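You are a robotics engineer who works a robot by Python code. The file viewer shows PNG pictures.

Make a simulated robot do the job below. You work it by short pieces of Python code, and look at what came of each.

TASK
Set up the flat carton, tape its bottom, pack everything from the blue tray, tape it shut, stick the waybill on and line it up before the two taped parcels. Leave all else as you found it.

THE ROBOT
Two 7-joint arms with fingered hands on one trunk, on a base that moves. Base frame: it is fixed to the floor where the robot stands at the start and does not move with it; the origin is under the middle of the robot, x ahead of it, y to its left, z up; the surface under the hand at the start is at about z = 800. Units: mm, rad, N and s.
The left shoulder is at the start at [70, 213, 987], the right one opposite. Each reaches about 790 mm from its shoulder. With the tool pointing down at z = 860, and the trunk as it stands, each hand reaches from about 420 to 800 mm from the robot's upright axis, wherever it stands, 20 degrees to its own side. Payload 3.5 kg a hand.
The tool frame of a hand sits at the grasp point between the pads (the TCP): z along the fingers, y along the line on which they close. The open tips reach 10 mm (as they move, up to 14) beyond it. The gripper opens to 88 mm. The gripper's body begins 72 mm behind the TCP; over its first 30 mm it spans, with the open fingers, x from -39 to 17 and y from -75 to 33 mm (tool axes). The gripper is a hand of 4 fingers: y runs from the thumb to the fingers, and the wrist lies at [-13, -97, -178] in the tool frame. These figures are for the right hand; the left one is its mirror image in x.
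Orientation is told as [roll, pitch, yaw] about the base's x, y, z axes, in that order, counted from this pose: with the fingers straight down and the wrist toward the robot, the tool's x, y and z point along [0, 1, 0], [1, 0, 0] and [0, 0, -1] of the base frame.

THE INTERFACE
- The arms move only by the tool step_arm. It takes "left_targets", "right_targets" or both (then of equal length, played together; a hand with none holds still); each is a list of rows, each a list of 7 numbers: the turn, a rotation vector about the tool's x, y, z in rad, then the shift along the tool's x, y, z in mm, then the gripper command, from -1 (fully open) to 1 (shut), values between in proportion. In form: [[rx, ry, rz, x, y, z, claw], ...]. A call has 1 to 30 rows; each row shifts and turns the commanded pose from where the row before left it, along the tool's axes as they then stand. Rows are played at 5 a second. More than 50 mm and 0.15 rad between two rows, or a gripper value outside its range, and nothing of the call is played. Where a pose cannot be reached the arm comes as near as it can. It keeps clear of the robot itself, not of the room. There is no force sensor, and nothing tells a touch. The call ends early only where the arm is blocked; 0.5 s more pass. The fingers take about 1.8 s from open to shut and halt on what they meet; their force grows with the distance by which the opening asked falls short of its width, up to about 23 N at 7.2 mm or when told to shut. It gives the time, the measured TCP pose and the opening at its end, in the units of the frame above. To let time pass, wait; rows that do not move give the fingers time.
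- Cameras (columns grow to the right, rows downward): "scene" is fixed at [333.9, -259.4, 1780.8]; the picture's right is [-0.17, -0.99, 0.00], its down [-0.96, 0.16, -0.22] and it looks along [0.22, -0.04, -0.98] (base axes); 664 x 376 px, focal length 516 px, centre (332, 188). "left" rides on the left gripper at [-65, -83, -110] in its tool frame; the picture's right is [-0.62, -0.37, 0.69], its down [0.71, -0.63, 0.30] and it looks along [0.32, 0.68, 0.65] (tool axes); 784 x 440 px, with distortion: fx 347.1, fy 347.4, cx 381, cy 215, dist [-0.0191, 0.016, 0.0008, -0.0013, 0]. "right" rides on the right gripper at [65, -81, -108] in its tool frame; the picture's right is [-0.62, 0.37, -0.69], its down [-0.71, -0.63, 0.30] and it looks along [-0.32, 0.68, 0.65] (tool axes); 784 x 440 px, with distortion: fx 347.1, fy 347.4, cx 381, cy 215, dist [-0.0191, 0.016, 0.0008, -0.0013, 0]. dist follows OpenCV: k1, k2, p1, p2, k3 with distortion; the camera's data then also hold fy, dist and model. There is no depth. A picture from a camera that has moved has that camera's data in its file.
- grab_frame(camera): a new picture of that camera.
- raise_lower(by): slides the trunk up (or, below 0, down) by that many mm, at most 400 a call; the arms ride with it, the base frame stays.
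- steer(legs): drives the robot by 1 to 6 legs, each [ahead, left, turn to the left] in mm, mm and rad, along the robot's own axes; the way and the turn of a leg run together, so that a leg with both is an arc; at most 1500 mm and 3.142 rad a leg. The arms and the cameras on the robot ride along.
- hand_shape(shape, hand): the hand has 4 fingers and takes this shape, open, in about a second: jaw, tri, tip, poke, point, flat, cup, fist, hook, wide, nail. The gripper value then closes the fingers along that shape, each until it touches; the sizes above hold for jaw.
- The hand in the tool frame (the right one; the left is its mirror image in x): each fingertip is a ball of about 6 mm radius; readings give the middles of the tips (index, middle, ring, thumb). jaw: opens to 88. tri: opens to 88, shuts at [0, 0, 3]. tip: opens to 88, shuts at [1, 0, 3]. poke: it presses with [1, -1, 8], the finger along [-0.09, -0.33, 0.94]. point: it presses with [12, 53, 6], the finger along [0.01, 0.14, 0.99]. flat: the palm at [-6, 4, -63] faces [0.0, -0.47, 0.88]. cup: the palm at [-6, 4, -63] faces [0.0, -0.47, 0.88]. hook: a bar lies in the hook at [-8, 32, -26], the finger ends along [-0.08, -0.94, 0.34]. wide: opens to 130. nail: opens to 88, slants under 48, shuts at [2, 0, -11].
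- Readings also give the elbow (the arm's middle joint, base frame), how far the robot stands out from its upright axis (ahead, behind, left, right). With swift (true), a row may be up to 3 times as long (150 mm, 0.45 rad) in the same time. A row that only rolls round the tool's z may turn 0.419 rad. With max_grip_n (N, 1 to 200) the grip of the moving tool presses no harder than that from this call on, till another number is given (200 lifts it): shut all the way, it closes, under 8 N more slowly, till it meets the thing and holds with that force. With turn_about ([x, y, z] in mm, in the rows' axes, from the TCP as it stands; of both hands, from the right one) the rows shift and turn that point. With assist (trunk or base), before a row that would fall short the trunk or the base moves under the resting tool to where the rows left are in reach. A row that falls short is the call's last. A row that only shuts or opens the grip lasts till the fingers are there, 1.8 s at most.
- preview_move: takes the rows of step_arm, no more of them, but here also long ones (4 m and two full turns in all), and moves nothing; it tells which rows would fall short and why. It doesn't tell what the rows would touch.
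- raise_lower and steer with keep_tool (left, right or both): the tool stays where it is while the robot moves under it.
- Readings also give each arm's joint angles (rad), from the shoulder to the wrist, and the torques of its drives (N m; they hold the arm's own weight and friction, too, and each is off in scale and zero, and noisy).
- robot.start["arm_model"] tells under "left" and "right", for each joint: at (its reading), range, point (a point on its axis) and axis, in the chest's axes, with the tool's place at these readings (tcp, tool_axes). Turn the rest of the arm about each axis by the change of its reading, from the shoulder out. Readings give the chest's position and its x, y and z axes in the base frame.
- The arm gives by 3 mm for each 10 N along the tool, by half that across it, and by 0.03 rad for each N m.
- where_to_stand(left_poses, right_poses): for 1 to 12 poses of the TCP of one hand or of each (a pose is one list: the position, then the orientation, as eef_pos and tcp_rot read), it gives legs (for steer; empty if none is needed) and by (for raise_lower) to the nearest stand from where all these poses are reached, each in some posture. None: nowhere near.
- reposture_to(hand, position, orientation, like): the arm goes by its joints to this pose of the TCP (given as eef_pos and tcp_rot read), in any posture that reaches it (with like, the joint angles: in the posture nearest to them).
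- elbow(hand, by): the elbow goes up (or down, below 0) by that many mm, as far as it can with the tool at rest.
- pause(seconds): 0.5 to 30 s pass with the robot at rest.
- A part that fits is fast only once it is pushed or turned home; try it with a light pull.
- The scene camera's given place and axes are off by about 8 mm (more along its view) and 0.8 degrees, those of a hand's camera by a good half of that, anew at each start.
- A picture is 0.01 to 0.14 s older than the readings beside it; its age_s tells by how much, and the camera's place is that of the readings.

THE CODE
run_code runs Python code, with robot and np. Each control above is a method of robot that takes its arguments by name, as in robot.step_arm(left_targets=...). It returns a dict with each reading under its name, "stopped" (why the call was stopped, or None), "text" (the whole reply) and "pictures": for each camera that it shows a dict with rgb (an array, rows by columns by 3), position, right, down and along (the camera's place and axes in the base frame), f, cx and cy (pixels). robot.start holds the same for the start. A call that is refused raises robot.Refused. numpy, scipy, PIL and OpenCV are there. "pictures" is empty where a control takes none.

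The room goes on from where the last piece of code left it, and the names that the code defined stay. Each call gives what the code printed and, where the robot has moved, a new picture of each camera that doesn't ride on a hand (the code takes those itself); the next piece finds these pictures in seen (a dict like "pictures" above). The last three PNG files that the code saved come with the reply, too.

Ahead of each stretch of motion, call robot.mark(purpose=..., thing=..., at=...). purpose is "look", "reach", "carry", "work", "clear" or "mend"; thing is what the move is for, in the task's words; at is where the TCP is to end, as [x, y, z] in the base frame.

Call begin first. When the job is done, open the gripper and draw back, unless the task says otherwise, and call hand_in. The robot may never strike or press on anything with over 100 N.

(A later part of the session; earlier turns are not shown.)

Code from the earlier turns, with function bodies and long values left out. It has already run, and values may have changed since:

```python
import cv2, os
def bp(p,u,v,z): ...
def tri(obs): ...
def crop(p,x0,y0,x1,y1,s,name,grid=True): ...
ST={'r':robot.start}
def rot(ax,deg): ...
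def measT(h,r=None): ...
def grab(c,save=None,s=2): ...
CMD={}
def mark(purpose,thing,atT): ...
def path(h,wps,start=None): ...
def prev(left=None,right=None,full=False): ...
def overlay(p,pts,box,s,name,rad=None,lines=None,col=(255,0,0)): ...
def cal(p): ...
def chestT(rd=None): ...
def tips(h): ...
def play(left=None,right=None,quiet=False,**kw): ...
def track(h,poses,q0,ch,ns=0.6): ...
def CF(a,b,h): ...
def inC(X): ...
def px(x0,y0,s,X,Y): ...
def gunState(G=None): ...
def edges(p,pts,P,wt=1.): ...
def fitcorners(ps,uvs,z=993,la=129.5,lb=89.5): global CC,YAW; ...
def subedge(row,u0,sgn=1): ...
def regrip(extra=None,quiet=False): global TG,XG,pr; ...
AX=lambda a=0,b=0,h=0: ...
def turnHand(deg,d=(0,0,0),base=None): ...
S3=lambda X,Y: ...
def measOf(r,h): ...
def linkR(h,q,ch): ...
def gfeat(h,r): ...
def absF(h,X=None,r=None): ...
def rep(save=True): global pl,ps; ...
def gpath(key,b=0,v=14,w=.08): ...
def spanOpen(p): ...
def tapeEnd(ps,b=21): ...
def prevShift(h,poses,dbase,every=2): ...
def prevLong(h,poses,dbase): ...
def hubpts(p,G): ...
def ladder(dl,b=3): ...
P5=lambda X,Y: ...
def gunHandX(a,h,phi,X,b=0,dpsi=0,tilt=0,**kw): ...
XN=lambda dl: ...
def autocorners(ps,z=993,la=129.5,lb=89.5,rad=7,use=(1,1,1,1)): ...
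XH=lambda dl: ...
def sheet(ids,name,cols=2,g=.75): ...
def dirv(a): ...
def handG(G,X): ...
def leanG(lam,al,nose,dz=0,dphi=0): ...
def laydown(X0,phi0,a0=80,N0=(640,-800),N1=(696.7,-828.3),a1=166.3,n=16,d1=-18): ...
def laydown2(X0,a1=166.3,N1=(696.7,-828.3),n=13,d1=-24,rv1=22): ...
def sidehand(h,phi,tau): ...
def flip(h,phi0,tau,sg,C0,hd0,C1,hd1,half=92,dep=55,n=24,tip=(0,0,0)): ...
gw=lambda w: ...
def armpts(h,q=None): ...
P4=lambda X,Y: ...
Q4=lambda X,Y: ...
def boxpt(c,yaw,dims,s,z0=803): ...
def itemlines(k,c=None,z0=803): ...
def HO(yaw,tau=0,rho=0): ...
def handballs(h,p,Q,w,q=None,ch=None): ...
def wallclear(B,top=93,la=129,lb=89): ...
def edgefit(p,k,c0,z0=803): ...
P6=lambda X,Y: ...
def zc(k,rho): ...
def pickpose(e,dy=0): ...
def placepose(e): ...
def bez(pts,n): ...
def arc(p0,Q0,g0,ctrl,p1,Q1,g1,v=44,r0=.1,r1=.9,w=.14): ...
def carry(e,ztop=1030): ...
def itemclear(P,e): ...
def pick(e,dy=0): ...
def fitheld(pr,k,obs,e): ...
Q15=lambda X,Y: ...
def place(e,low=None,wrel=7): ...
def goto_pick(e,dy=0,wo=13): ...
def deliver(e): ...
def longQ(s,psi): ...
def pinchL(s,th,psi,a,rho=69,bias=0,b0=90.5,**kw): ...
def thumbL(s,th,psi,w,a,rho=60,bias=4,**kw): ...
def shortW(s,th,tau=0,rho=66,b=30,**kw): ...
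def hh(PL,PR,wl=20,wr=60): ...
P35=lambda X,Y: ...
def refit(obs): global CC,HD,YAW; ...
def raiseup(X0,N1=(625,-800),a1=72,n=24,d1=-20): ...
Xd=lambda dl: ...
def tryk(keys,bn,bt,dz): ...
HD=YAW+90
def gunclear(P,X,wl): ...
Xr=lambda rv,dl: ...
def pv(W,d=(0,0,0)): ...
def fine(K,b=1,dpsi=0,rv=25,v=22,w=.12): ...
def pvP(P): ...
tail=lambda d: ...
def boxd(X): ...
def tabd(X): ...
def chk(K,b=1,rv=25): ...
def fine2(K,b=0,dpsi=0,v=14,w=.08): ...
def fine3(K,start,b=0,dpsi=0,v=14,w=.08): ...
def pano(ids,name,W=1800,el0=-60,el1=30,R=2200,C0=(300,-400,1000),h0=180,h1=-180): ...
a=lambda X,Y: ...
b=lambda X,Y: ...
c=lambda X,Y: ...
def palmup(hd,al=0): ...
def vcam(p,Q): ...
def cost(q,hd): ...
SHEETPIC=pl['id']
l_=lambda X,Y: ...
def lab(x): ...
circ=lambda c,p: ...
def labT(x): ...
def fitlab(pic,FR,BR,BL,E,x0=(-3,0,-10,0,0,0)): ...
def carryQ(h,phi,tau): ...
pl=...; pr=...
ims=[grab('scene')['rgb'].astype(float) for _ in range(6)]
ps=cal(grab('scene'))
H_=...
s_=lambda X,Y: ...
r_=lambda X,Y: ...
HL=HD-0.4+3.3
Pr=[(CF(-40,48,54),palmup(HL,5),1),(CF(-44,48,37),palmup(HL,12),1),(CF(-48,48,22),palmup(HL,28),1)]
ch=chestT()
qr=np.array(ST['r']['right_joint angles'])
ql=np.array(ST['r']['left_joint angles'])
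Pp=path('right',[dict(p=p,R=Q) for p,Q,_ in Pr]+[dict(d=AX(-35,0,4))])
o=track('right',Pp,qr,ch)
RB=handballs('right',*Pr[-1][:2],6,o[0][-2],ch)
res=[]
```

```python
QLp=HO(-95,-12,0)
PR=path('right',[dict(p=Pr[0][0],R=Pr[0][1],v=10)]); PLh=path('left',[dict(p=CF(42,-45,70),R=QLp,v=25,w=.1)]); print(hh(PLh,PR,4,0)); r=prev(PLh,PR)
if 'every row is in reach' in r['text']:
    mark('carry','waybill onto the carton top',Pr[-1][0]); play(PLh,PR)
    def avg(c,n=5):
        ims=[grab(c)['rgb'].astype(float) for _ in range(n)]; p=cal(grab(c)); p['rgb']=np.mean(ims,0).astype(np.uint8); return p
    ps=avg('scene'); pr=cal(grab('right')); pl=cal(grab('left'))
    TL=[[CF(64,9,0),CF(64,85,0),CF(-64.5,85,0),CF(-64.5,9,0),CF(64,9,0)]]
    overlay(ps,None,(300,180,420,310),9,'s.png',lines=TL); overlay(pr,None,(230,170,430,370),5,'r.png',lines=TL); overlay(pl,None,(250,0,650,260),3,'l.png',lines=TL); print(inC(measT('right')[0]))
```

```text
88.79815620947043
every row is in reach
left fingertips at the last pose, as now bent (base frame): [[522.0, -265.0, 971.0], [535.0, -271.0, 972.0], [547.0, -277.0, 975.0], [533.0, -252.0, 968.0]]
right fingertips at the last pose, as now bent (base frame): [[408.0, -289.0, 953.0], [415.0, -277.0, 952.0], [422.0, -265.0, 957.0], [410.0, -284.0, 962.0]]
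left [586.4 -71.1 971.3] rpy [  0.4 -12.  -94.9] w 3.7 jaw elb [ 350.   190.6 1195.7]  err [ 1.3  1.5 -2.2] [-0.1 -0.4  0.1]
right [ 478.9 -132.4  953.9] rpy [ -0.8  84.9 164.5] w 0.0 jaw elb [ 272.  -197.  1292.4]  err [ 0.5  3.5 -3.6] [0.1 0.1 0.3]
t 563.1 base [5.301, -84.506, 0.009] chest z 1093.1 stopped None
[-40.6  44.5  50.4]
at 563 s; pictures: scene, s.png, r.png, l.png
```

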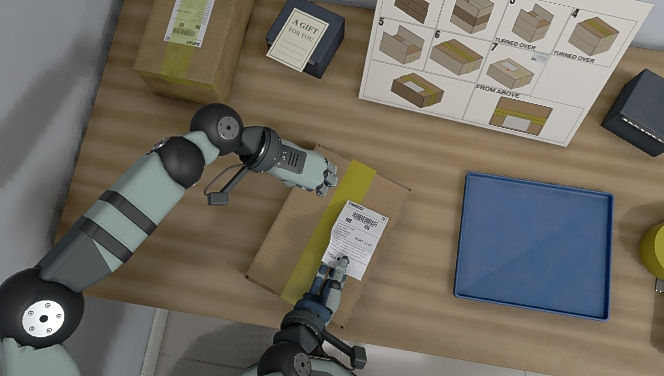

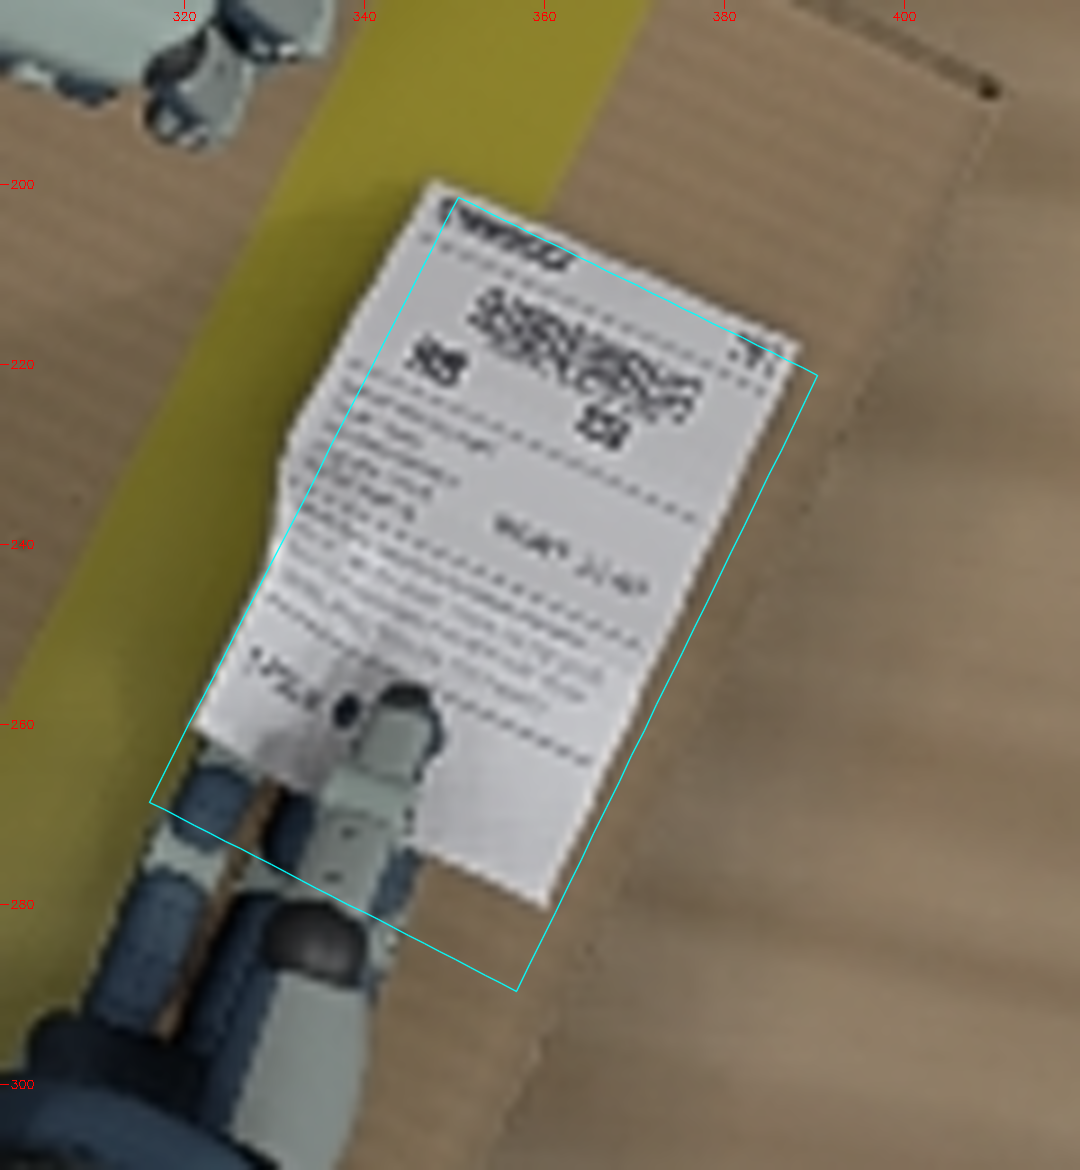

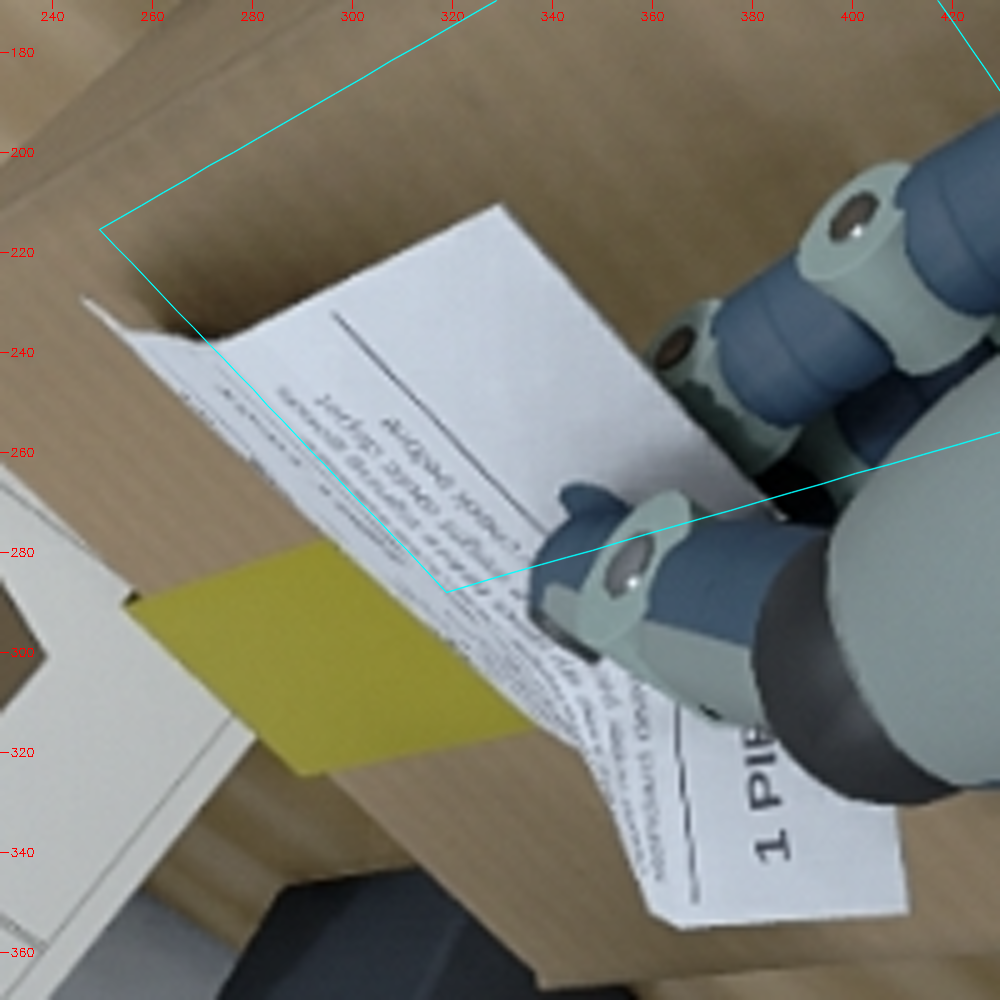

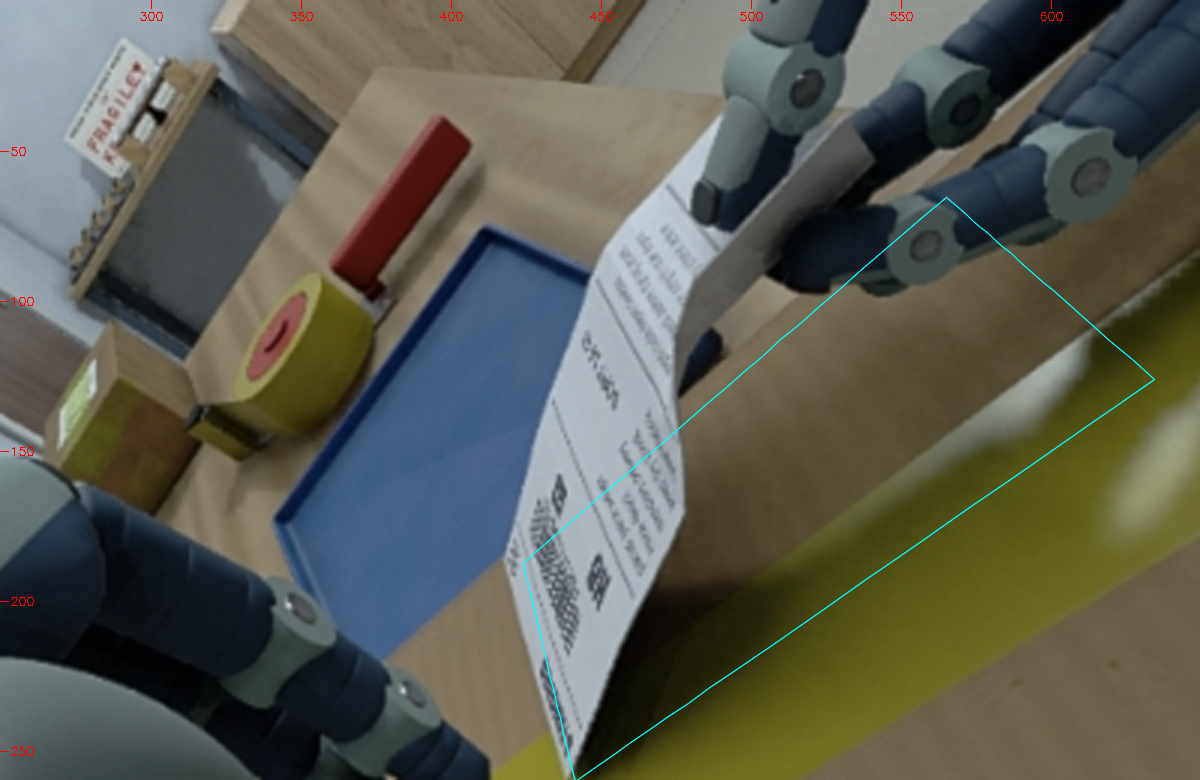

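```python
PR=path('right',[dict(p=CF(-42,52.5,54),n=2),dict(p=CF(-44,52.5,52),n=1),dict(p=CF(-46,51.5,38),R=palmup(HL-.3,12),w=.05),dict(p=CF(-49,51,25),R=palmup(HL-.3,26),w=.07)]); r=prev(None,PR)
if 'every row is in reach' in r['text']:
    play(None,PR)
    ps=avg('scene'); pr=cal(grab('right')); pl=cal(grab('left'))
    overlay(ps,None,(300,180,420,310),9,'s.png',lines=TL); overlay(pr,None,(230,170,460,390),5,'r.png',lines=TL); overlay(pl,None,(350,40,680,300),4,'l.png',lines=TL); print(inC(measT('right')[0]),absF('right'))
```

```text
every row is in reach
right fingertips at the last pose, as now bent (base frame): [[398.0, -285.0, 924.0], [405.0, -273.0, 923.0], [414.0, -262.0, 928.0], [403.0, -283.0, 932.0]]
left [586.5 -71.1 971.4] rpy [  0.4 -12.  -94.9] w 3.7 jaw elb [ 350.   190.6 1195.7]  err [ 1.4  1.5 -2.1] [-0.1 -0.4  0.1]
right [ 470.2 -133.6  928.4] rpy [  0.4  63.9 165.3] w 0.0 jaw elb [ 290.6 -256.5 1296.5]  err [ 1.2  2.3 -0.1] [-0.1  0.2  0.3]
t 566.0 base [5.395, -84.473, 0.009] chest z 1093.1 stopped None
[-48.6  48.4  24.9] [-3.  -1.   0.5]
at 566 s; pictures: scene, s.png, r.png, l.png
```

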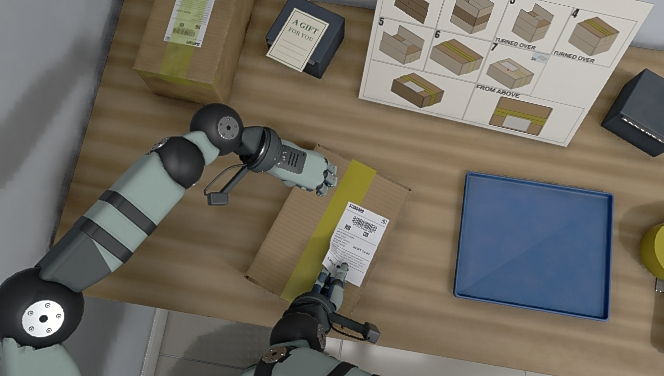

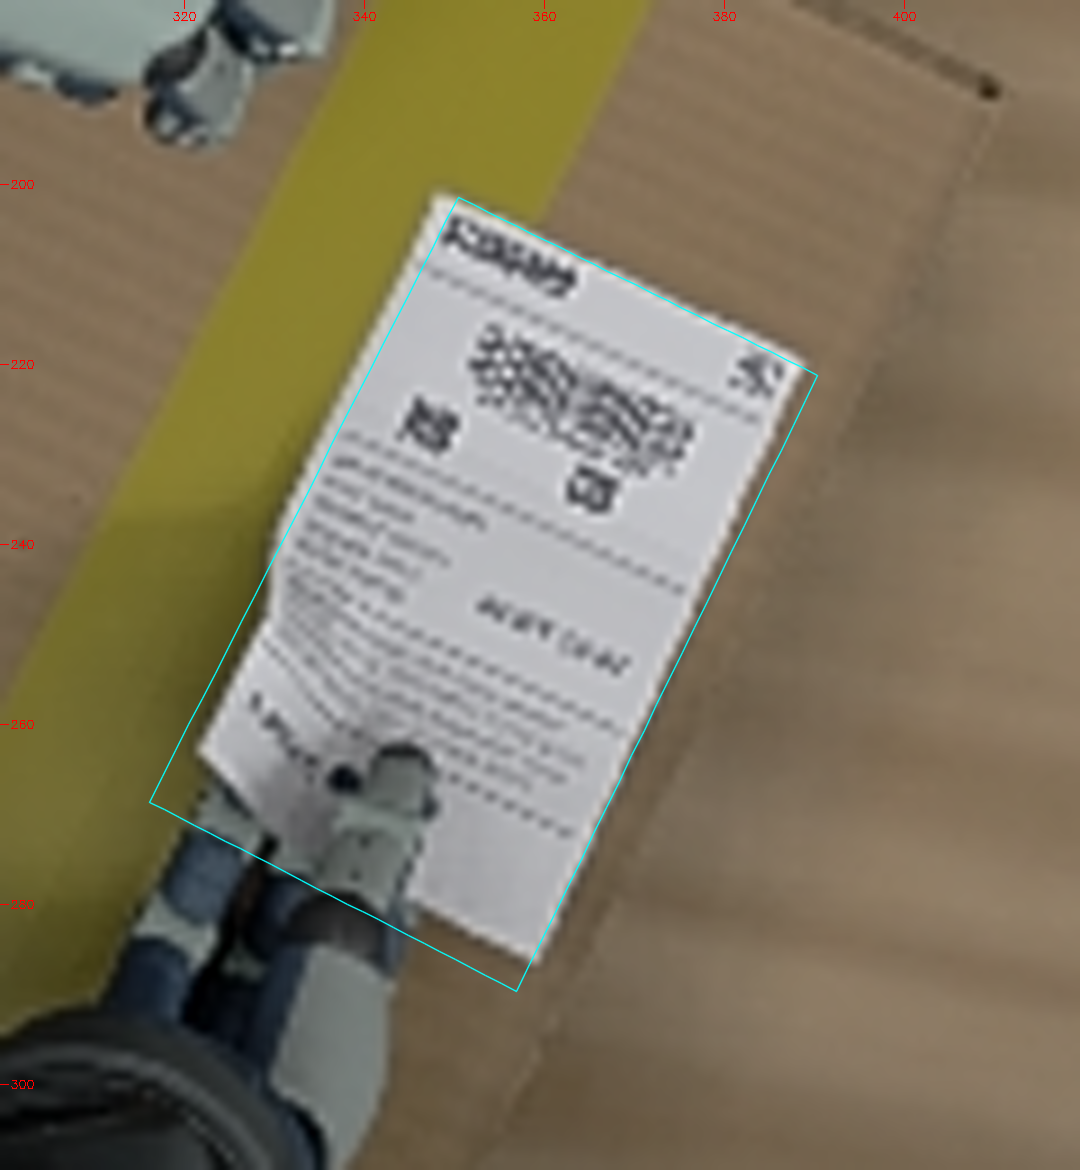

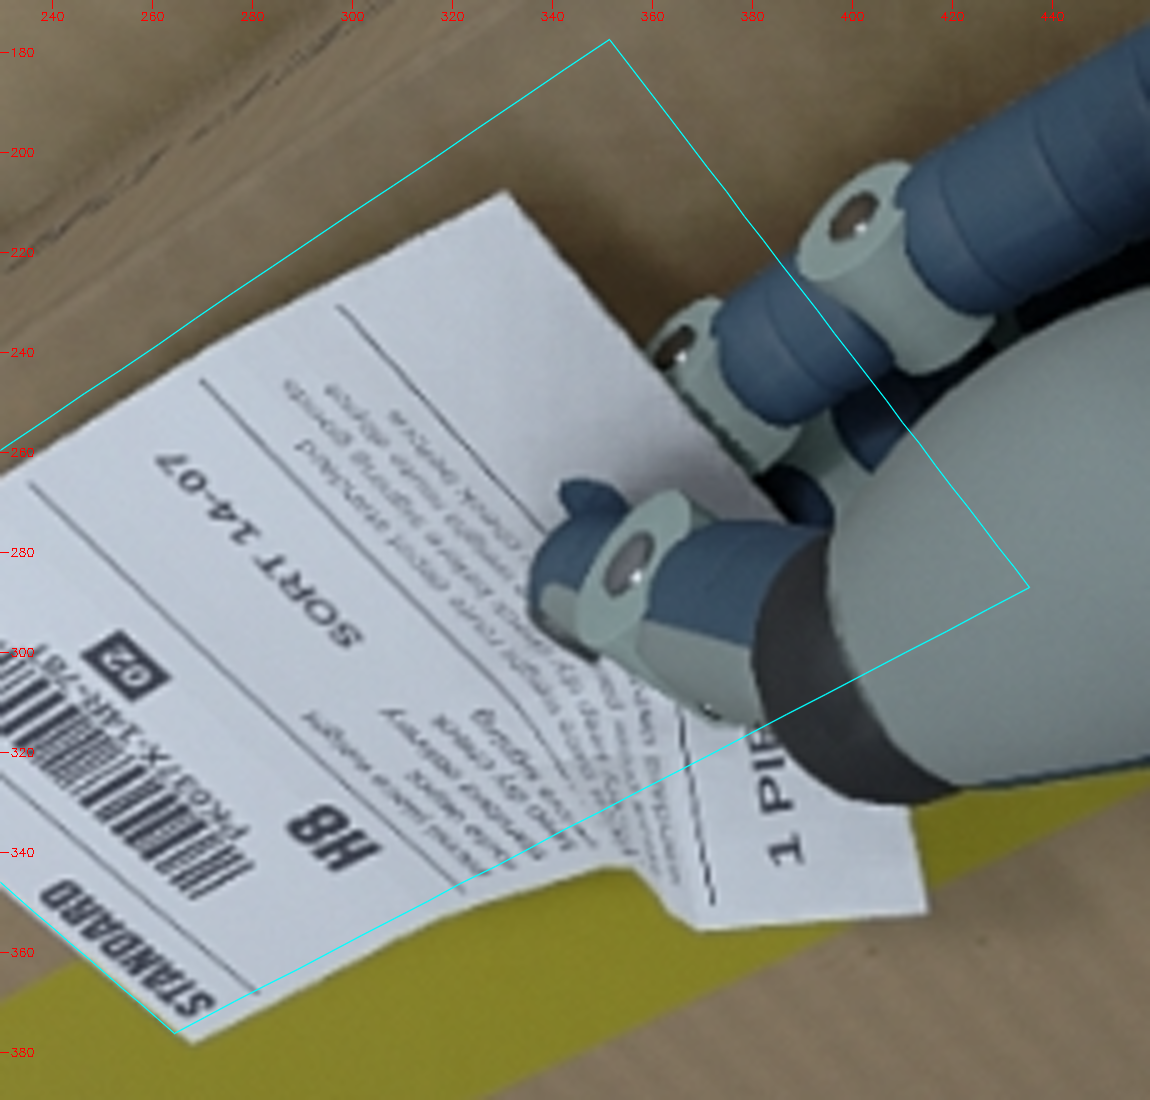

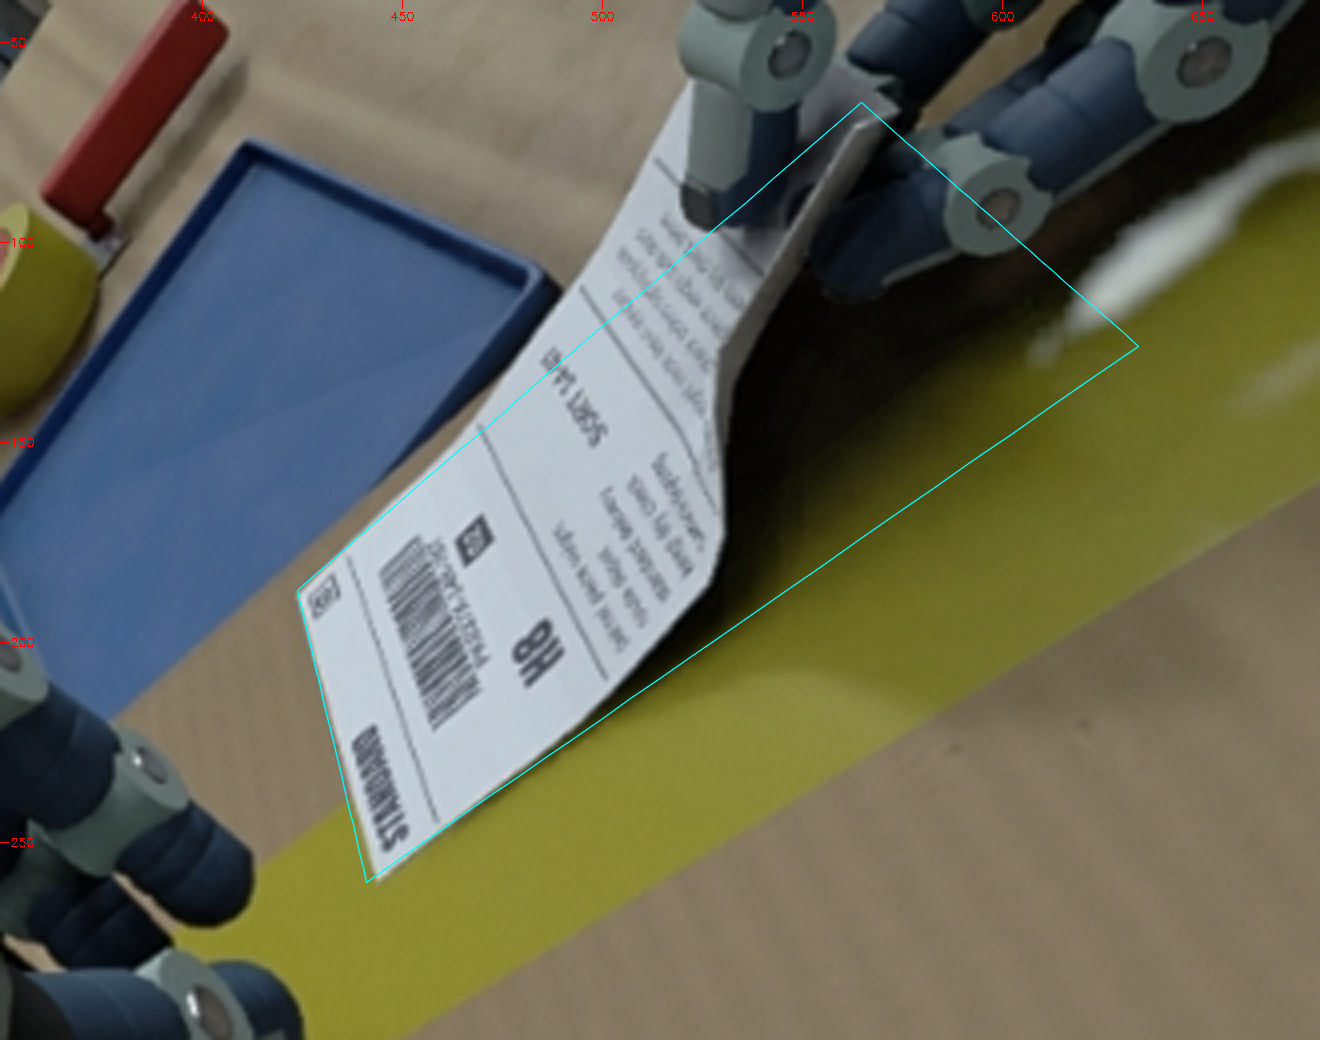

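```python
PR=path('right',[dict(d=AX(0,4,0),n=2)]); PLh=path('left',[dict(p=CF(42,40,48),v=25),dict(p=CF(42,52,26),v=12)]); print(hh(PLh,PR,4,0)); r=prev(PLh,PR)
if 'every row is in reach' in r['text']:
    mark('reach','far end of the waybill',CF(42,52,10)); play(PLh,PR)
    ps=avg('scene'); pr=cal(grab('right')); pl=cal(grab('left'))
    overlay(ps,None,(300,180,420,310),9,'s.png',lines=TL); overlay(pr,None,(140,170,460,410),4,'r.png',lines=TL); overlay(pl,None,(300,80,784,440),3,'l.png',lines=TL); print(inC(measT('right')[0]),inC(tips('left')),absF('left'))
```

```text
58.4626866946264
every row is in reach
left fingertips at the last pose, as now bent (base frame): [[464.0, -343.0, 927.0], [477.0, -349.0, 928.0], [490.0, -354.0, 931.0], [475.0, -330.0, 924.0]]
right fingertips at the last pose, as now bent (base frame): [[395.0, -288.0, 924.0], [402.0, -276.0, 923.0], [411.0, -265.0, 928.0], [400.0, -287.0, 932.0]]
left [ 557.1 -162.1  930.4] rpy [  0.2 -12.  -94.9] w 3.7 jaw elb [ 361.2  147.  1178.9]  err [1.8 2.8 0.9] [ 0.  -0.2  0.1]
right [ 467.9 -136.7  928.1] rpy [  0.2  63.8 165.1] w 0.0 jaw elb [ 293.5 -260.5 1298.3]  err [ 0.1  3.  -0.4] [-0.1  0.2  0.2]
t 568.6 base [5.301, -84.506, 0.009] chest z 1093.4 stopped None
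[-49.8  52.1  24.6] [[41.5 58.6 24.7]
 [53.2 54.8 25.5]
 [66.8 51.6 28.8]
 [41.  41.2 21.8]] [-0.7  1.6  1.7]
at 569 s; pictures: scene, s.png, r.png, l.png
```

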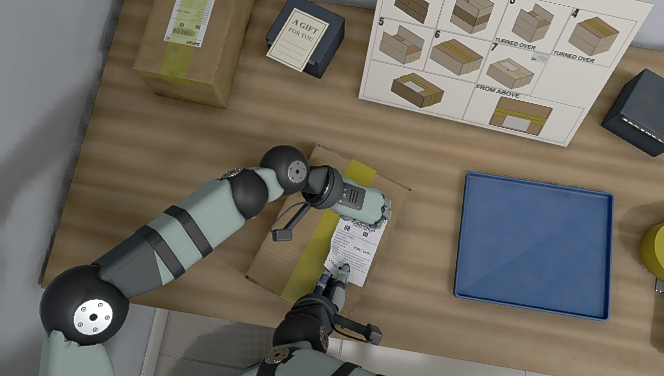

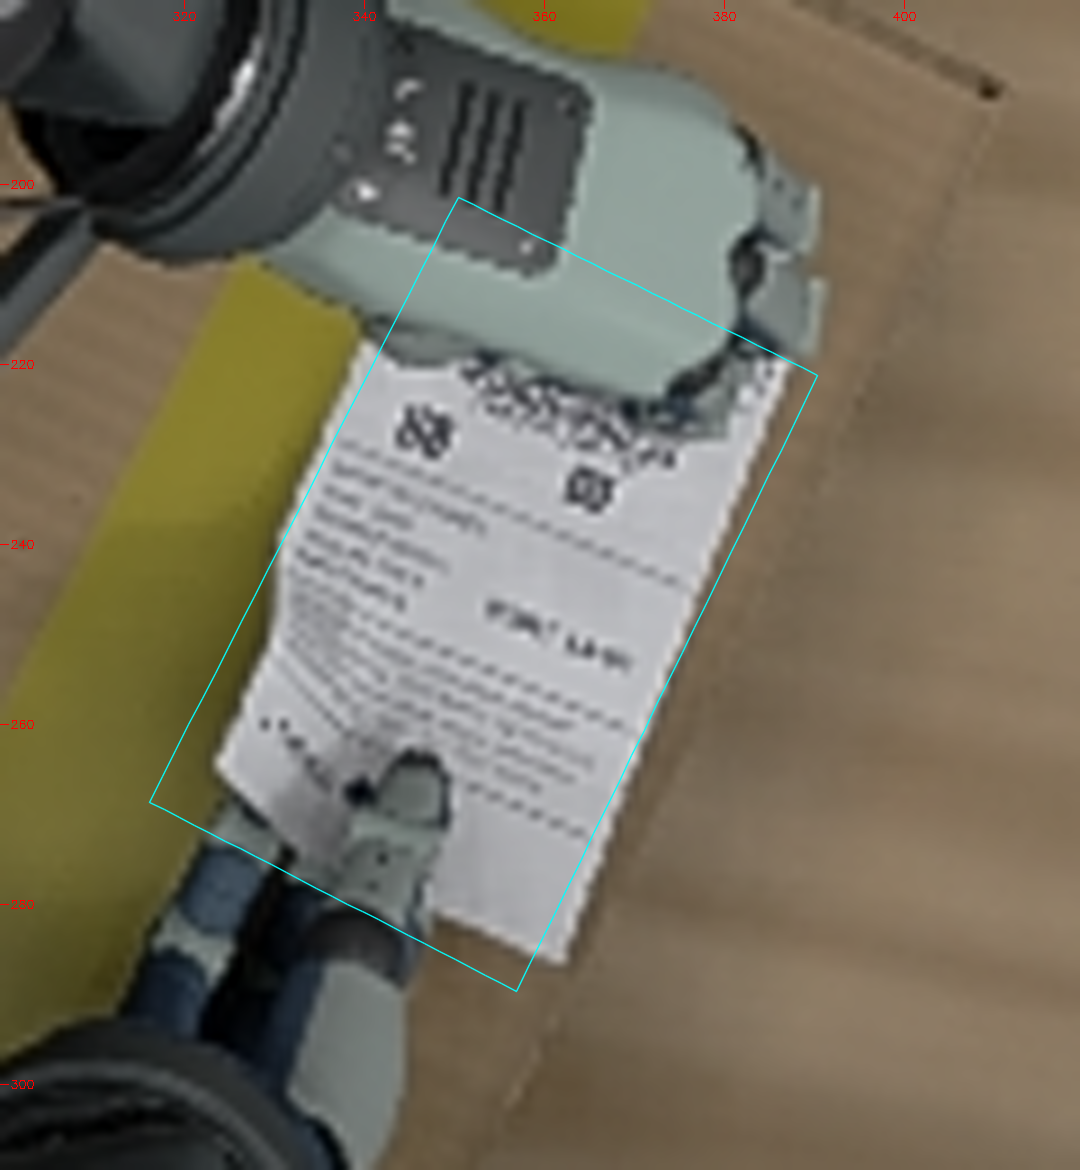

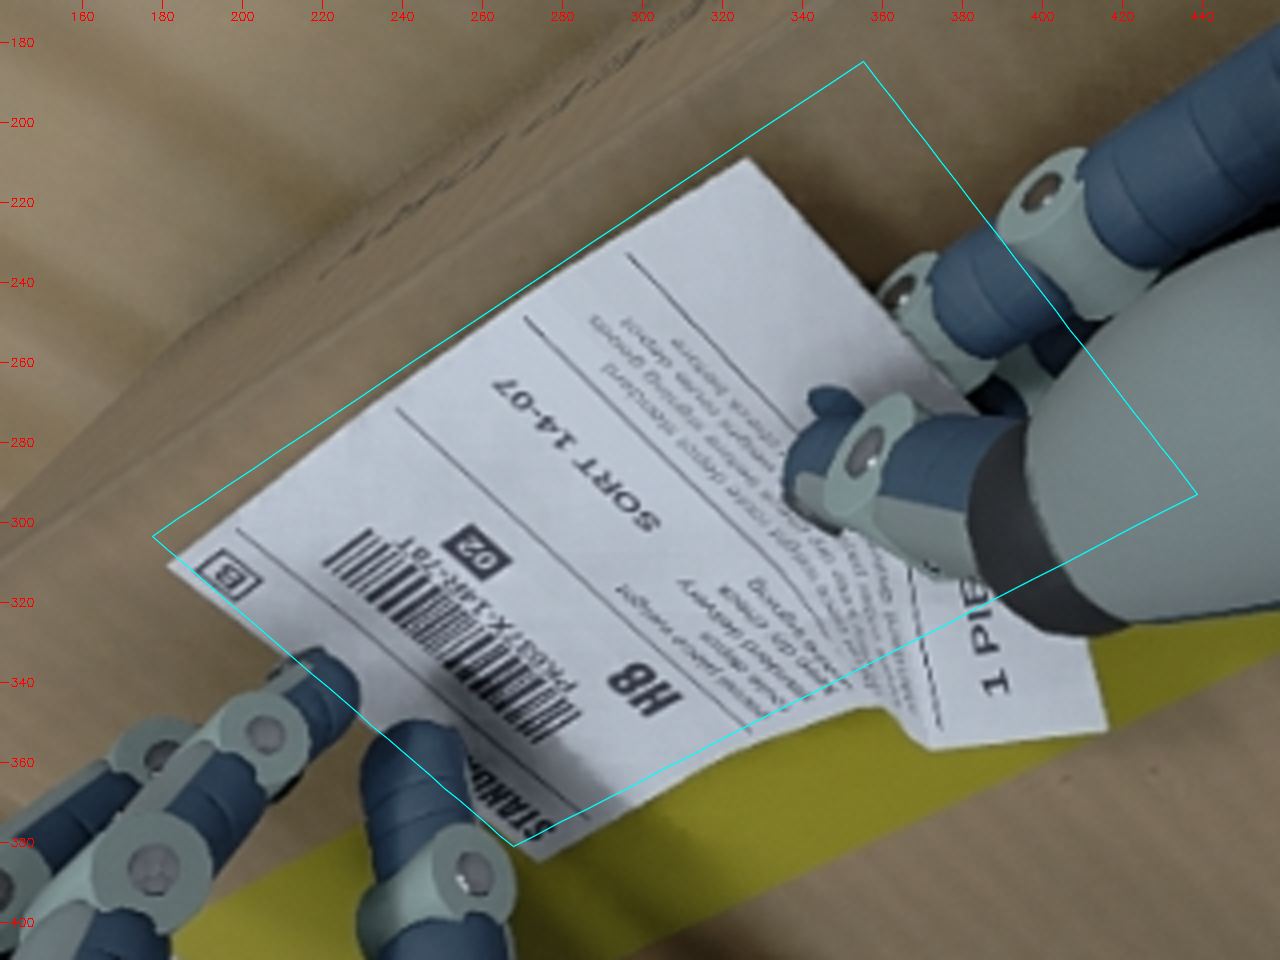

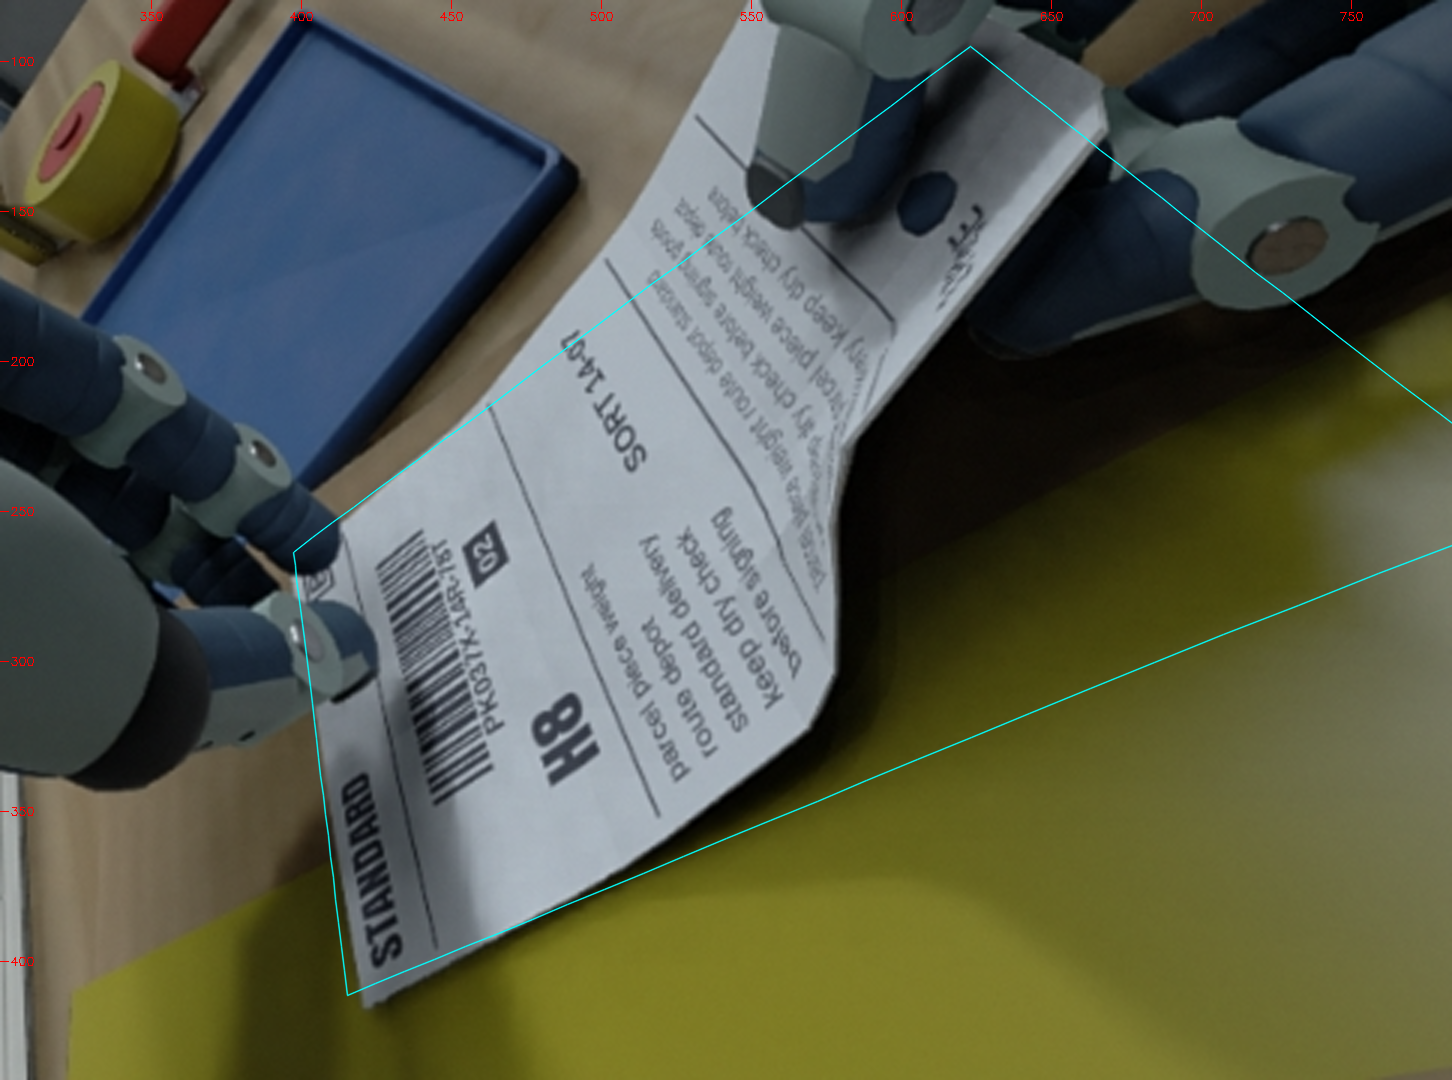

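```python
PR=path('right',[dict(d=AX(0,-3.5,0),n=2)]); mark('carry','waybill square to the seam',PR[-1][0]); play(None,PR)
ps=avg('scene'); pr=cal(grab('right')); pl=cal(grab('left'))
overlay(ps,None,(300,180,420,310),9,'s.png',lines=TL); overlay(pr,None,(140,170,460,410),4,'r.png',lines=TL); overlay(pl,None,(300,80,784,440),3,'l.png',lines=TL); print(inC(measT('right')[0]))
```

```text
left [ 557.1 -162.5  930.4] rpy [  0.2 -12.  -94.9] w 3.7 jaw elb [ 361.2  147.  1178.9]  err [1.8 2.4 0.9] [ 0.  -0.2  0.1]
right [ 467.2 -134.6  926.9] rpy [  0.5  63.9 165.3] w 0.0 jaw elb [ 294.9 -261.4 1293.6]  err [-1.6  1.8 -1.6] [-0.2  0.2  0.2]
t 569.2 base [5.301, -84.506, 0.009] chest z 1092.9 stopped None
[-51.1  50.3  23.4]
at 569 s; pictures: scene, s.png, r.png, l.png
```

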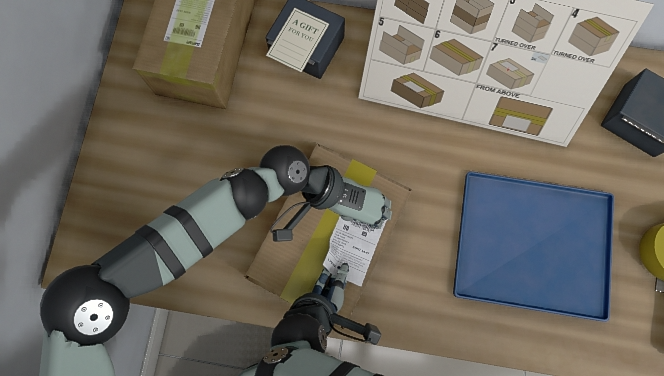

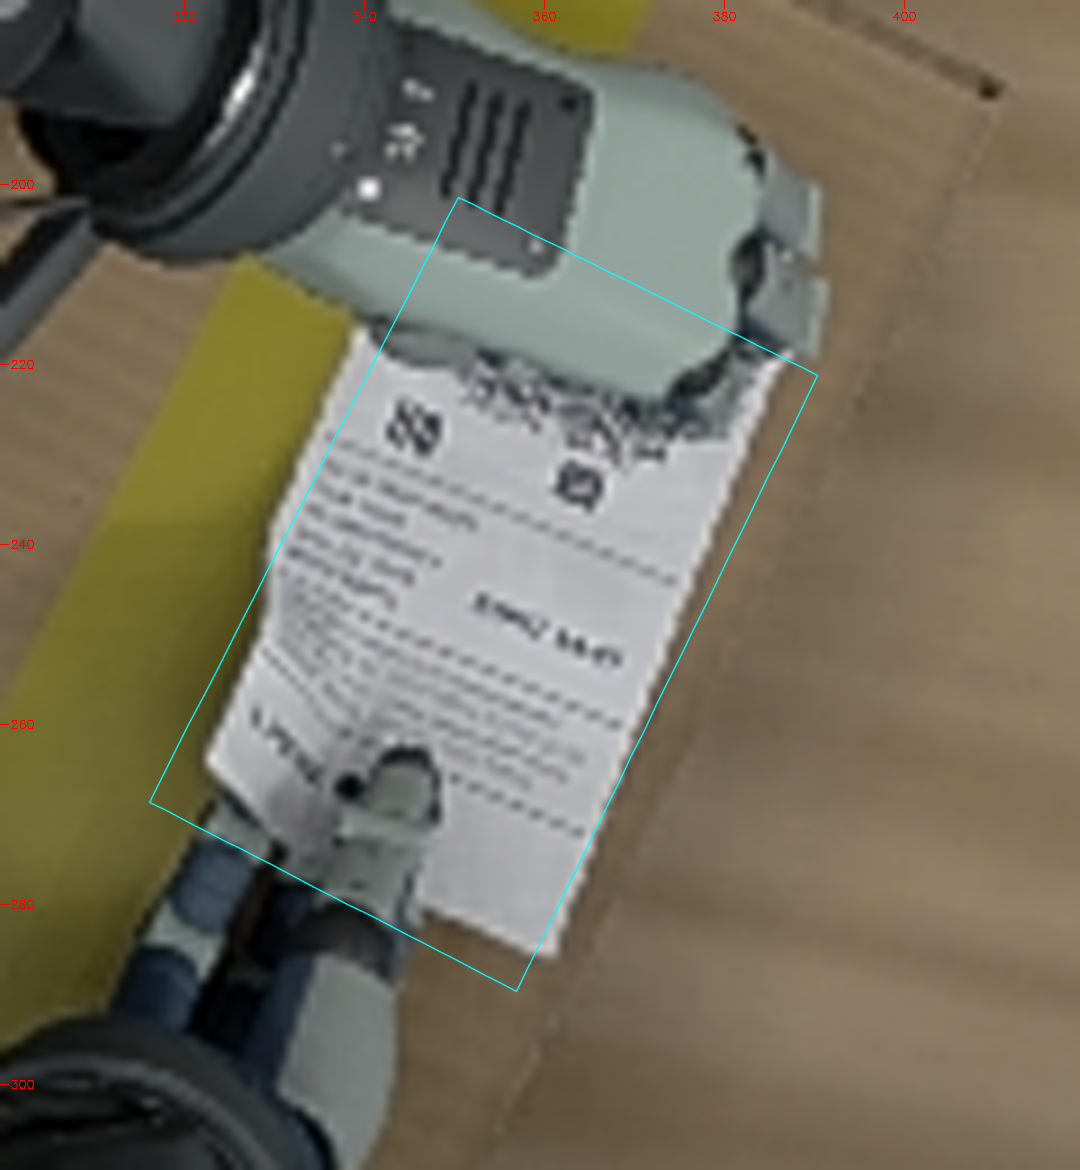

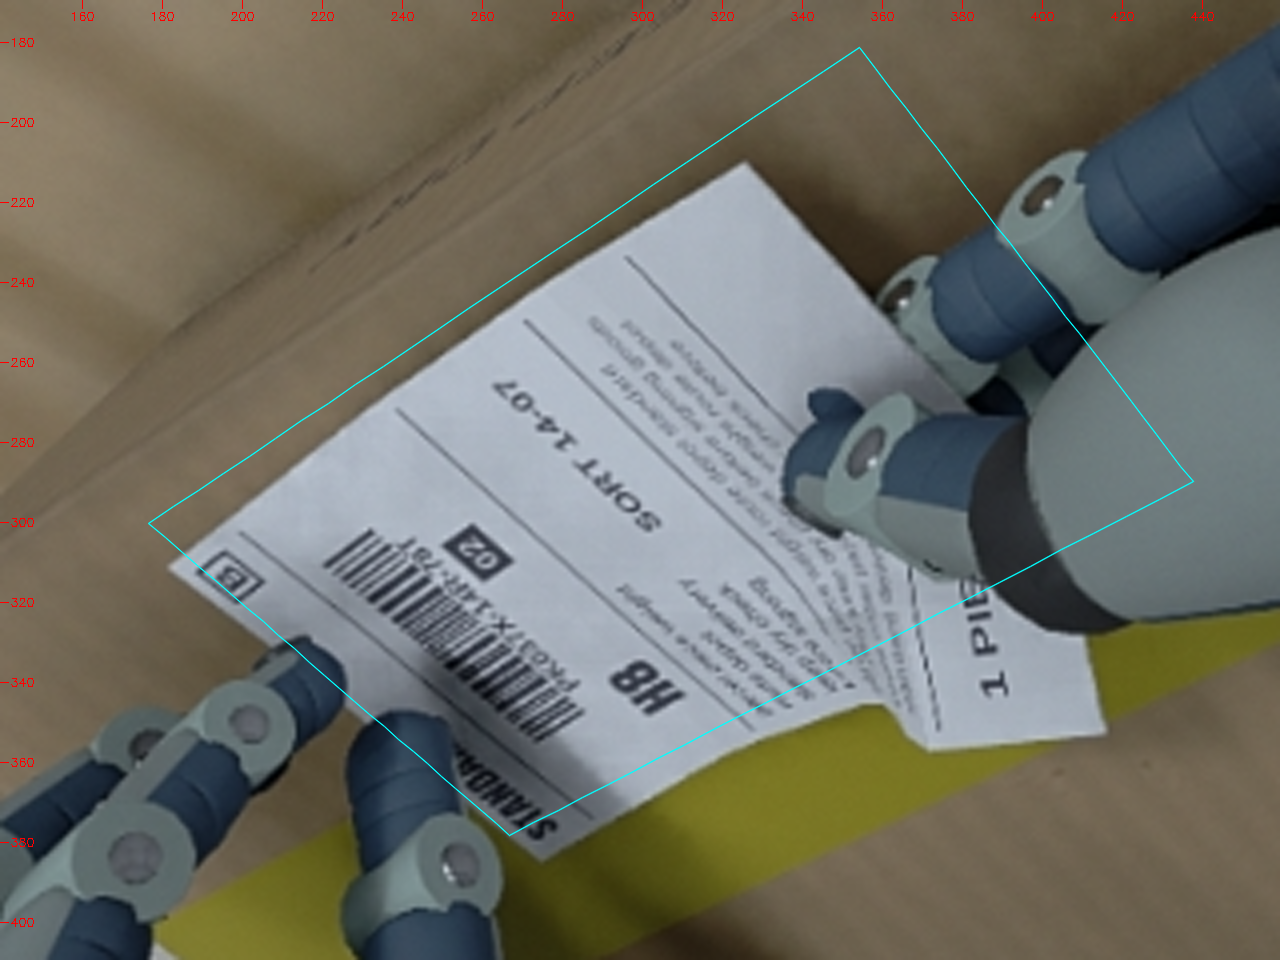

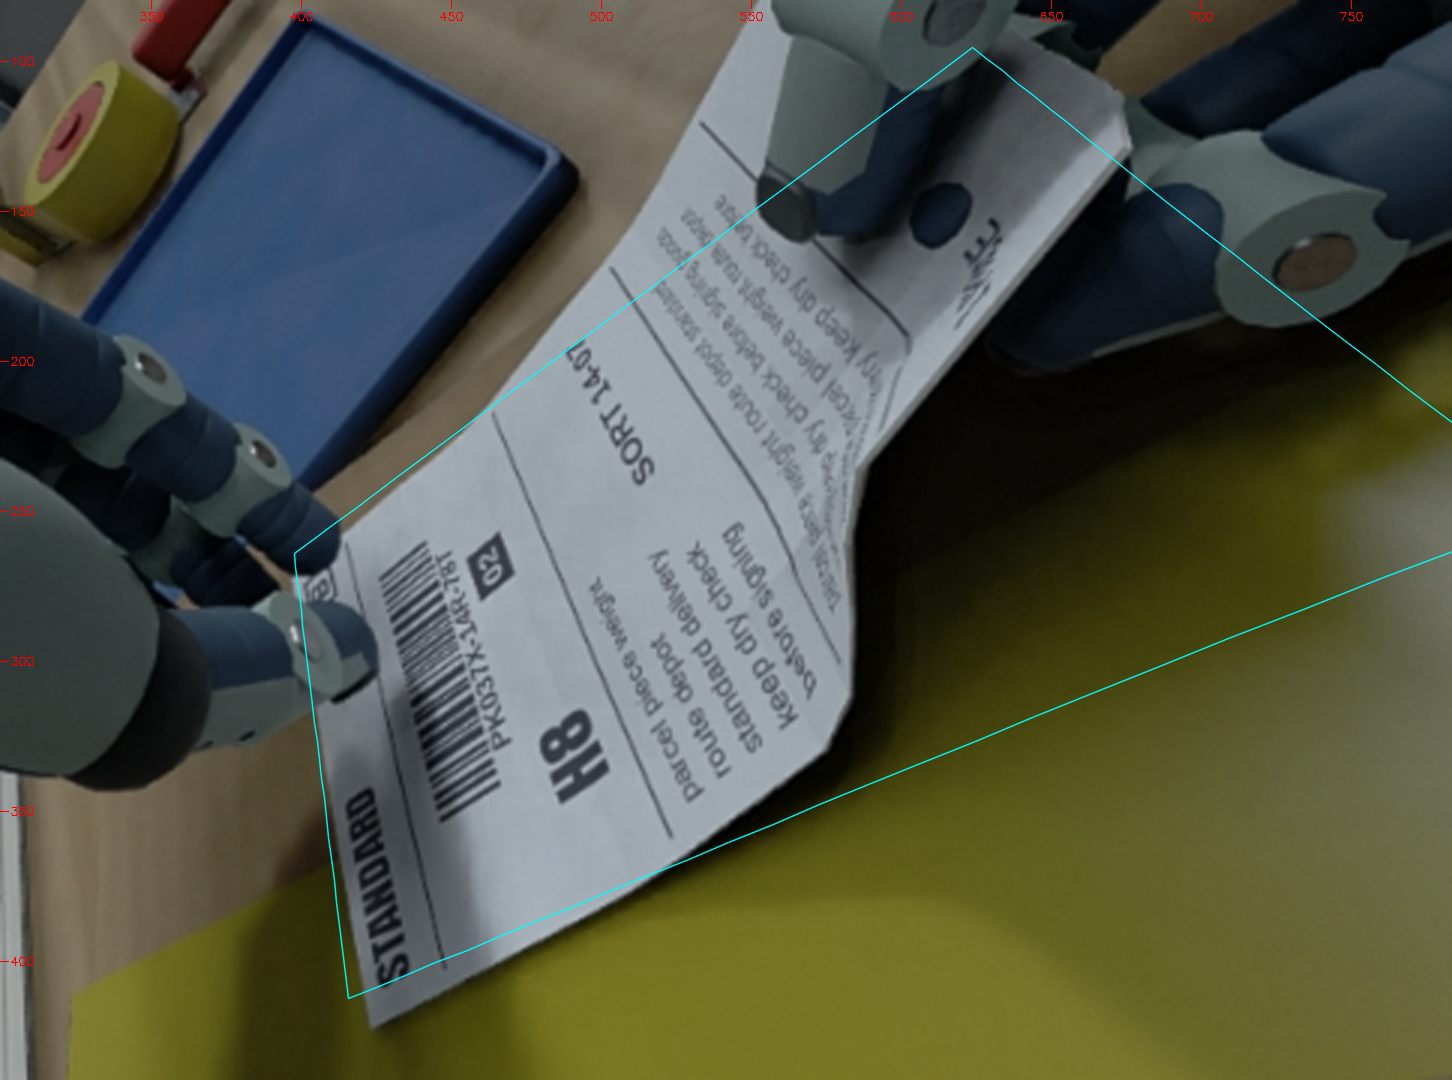

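```python
s_=lambda X,Y:px(300,180,9,X,Y); r_=lambda X,Y:px(140,170,4,X,Y); l_=lambda X,Y:px(300,80,3,X,Y)
for nm,ob in dict(BL=[(pr,*r_(541,862)),(pl,*l_(372,1030))],BR=[(pr,*r_(166,567)),(ps,*s_(792,353))],FR=[(pr,*r_(746,161)),(ps,*s_(557,957))]).items():
    X,e=tri(ob); print(nm,inC(X),np.round(e,1),[inC(bp(p,u,v,904.5)) for p,u,v in ob])
print('tape right edge',inC(bp(pl,*l_(245,895),903.5)),inC(bp(pl,*l_(75,995),903.5)),inC(bp(pr,*r_(200,905),903.5)),inC(bp(ps,*s_(648,5),903.5)))
```

```text
BL [59.5  3.9  2.6] [1. 1.] [array([62.8,  2.3,  1. ]), array([59.6,  4. ,  1. ])]
BR [65.1 78.8  2.7] [0. 0.] [array([67.1, 78.4,  1. ]), array([65.5, 78.8,  1. ])]
FR [-57.4  88.4  29.8] [0.4 0.4] [array([-44.5,  81.3,   1. ]), array([-55.7,  88.8,   1. ])]
tape right edge [83.8 29.2  0. ] [131.5  27.1   0. ] [121.1  25.2   0. ] [114.5  24.7   0. ]
at 569 s; pictures: none, as the robot has not moved
```

```python
PR=path('right',[dict(d=AX(0.5,-1.5,0),R=rot('z',-3.8)@CMD['right'][1],n=3)]); PLh=path('left',[dict(d=(0,0,-8),n=3)]); play(PLh,PR)
ps=avg('scene'); pr=cal(grab('right')); pl=cal(grab('left'))
overlay(ps,None,(300,180,420,310),9,'s.png',lines=TL); overlay(pr,None,(140,170,460,410),4,'r.png',lines=TL); overlay(pl,None,(300,80,784,440),3,'l.png',lines=TL); print(inC(measT('right')[0]),inC(tips('left')))
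```

```text
left [ 557.4 -163.5  920.2] rpy [  0.2 -12.  -94.9] w 3.7 jaw elb [ 363.4  145.3 1172.7]  err [ 2.1  1.4 -1.3] [ 0.  -0.2  0.1]
right [ 468.7 -134.5  928.8] rpy [ -0.3  64.3 160.8] w 0.0 jaw elb [ 294.  -252.8 1295.2]  err [-1.1  0.7  0.3] [ 0.  -0.3  0.1]
t 570.2 base [5.301, -84.506, 0.009] chest z 1092.9 stopped None
[-49.8  49.7  25.3] [[42.2 59.8 14.5]
 [53.9 56.  15.3]
 [67.5 52.9 18.6]
 [41.6 42.4 11.6]]
at 570 s; pictures: scene, s.png, r.png, l.png
```

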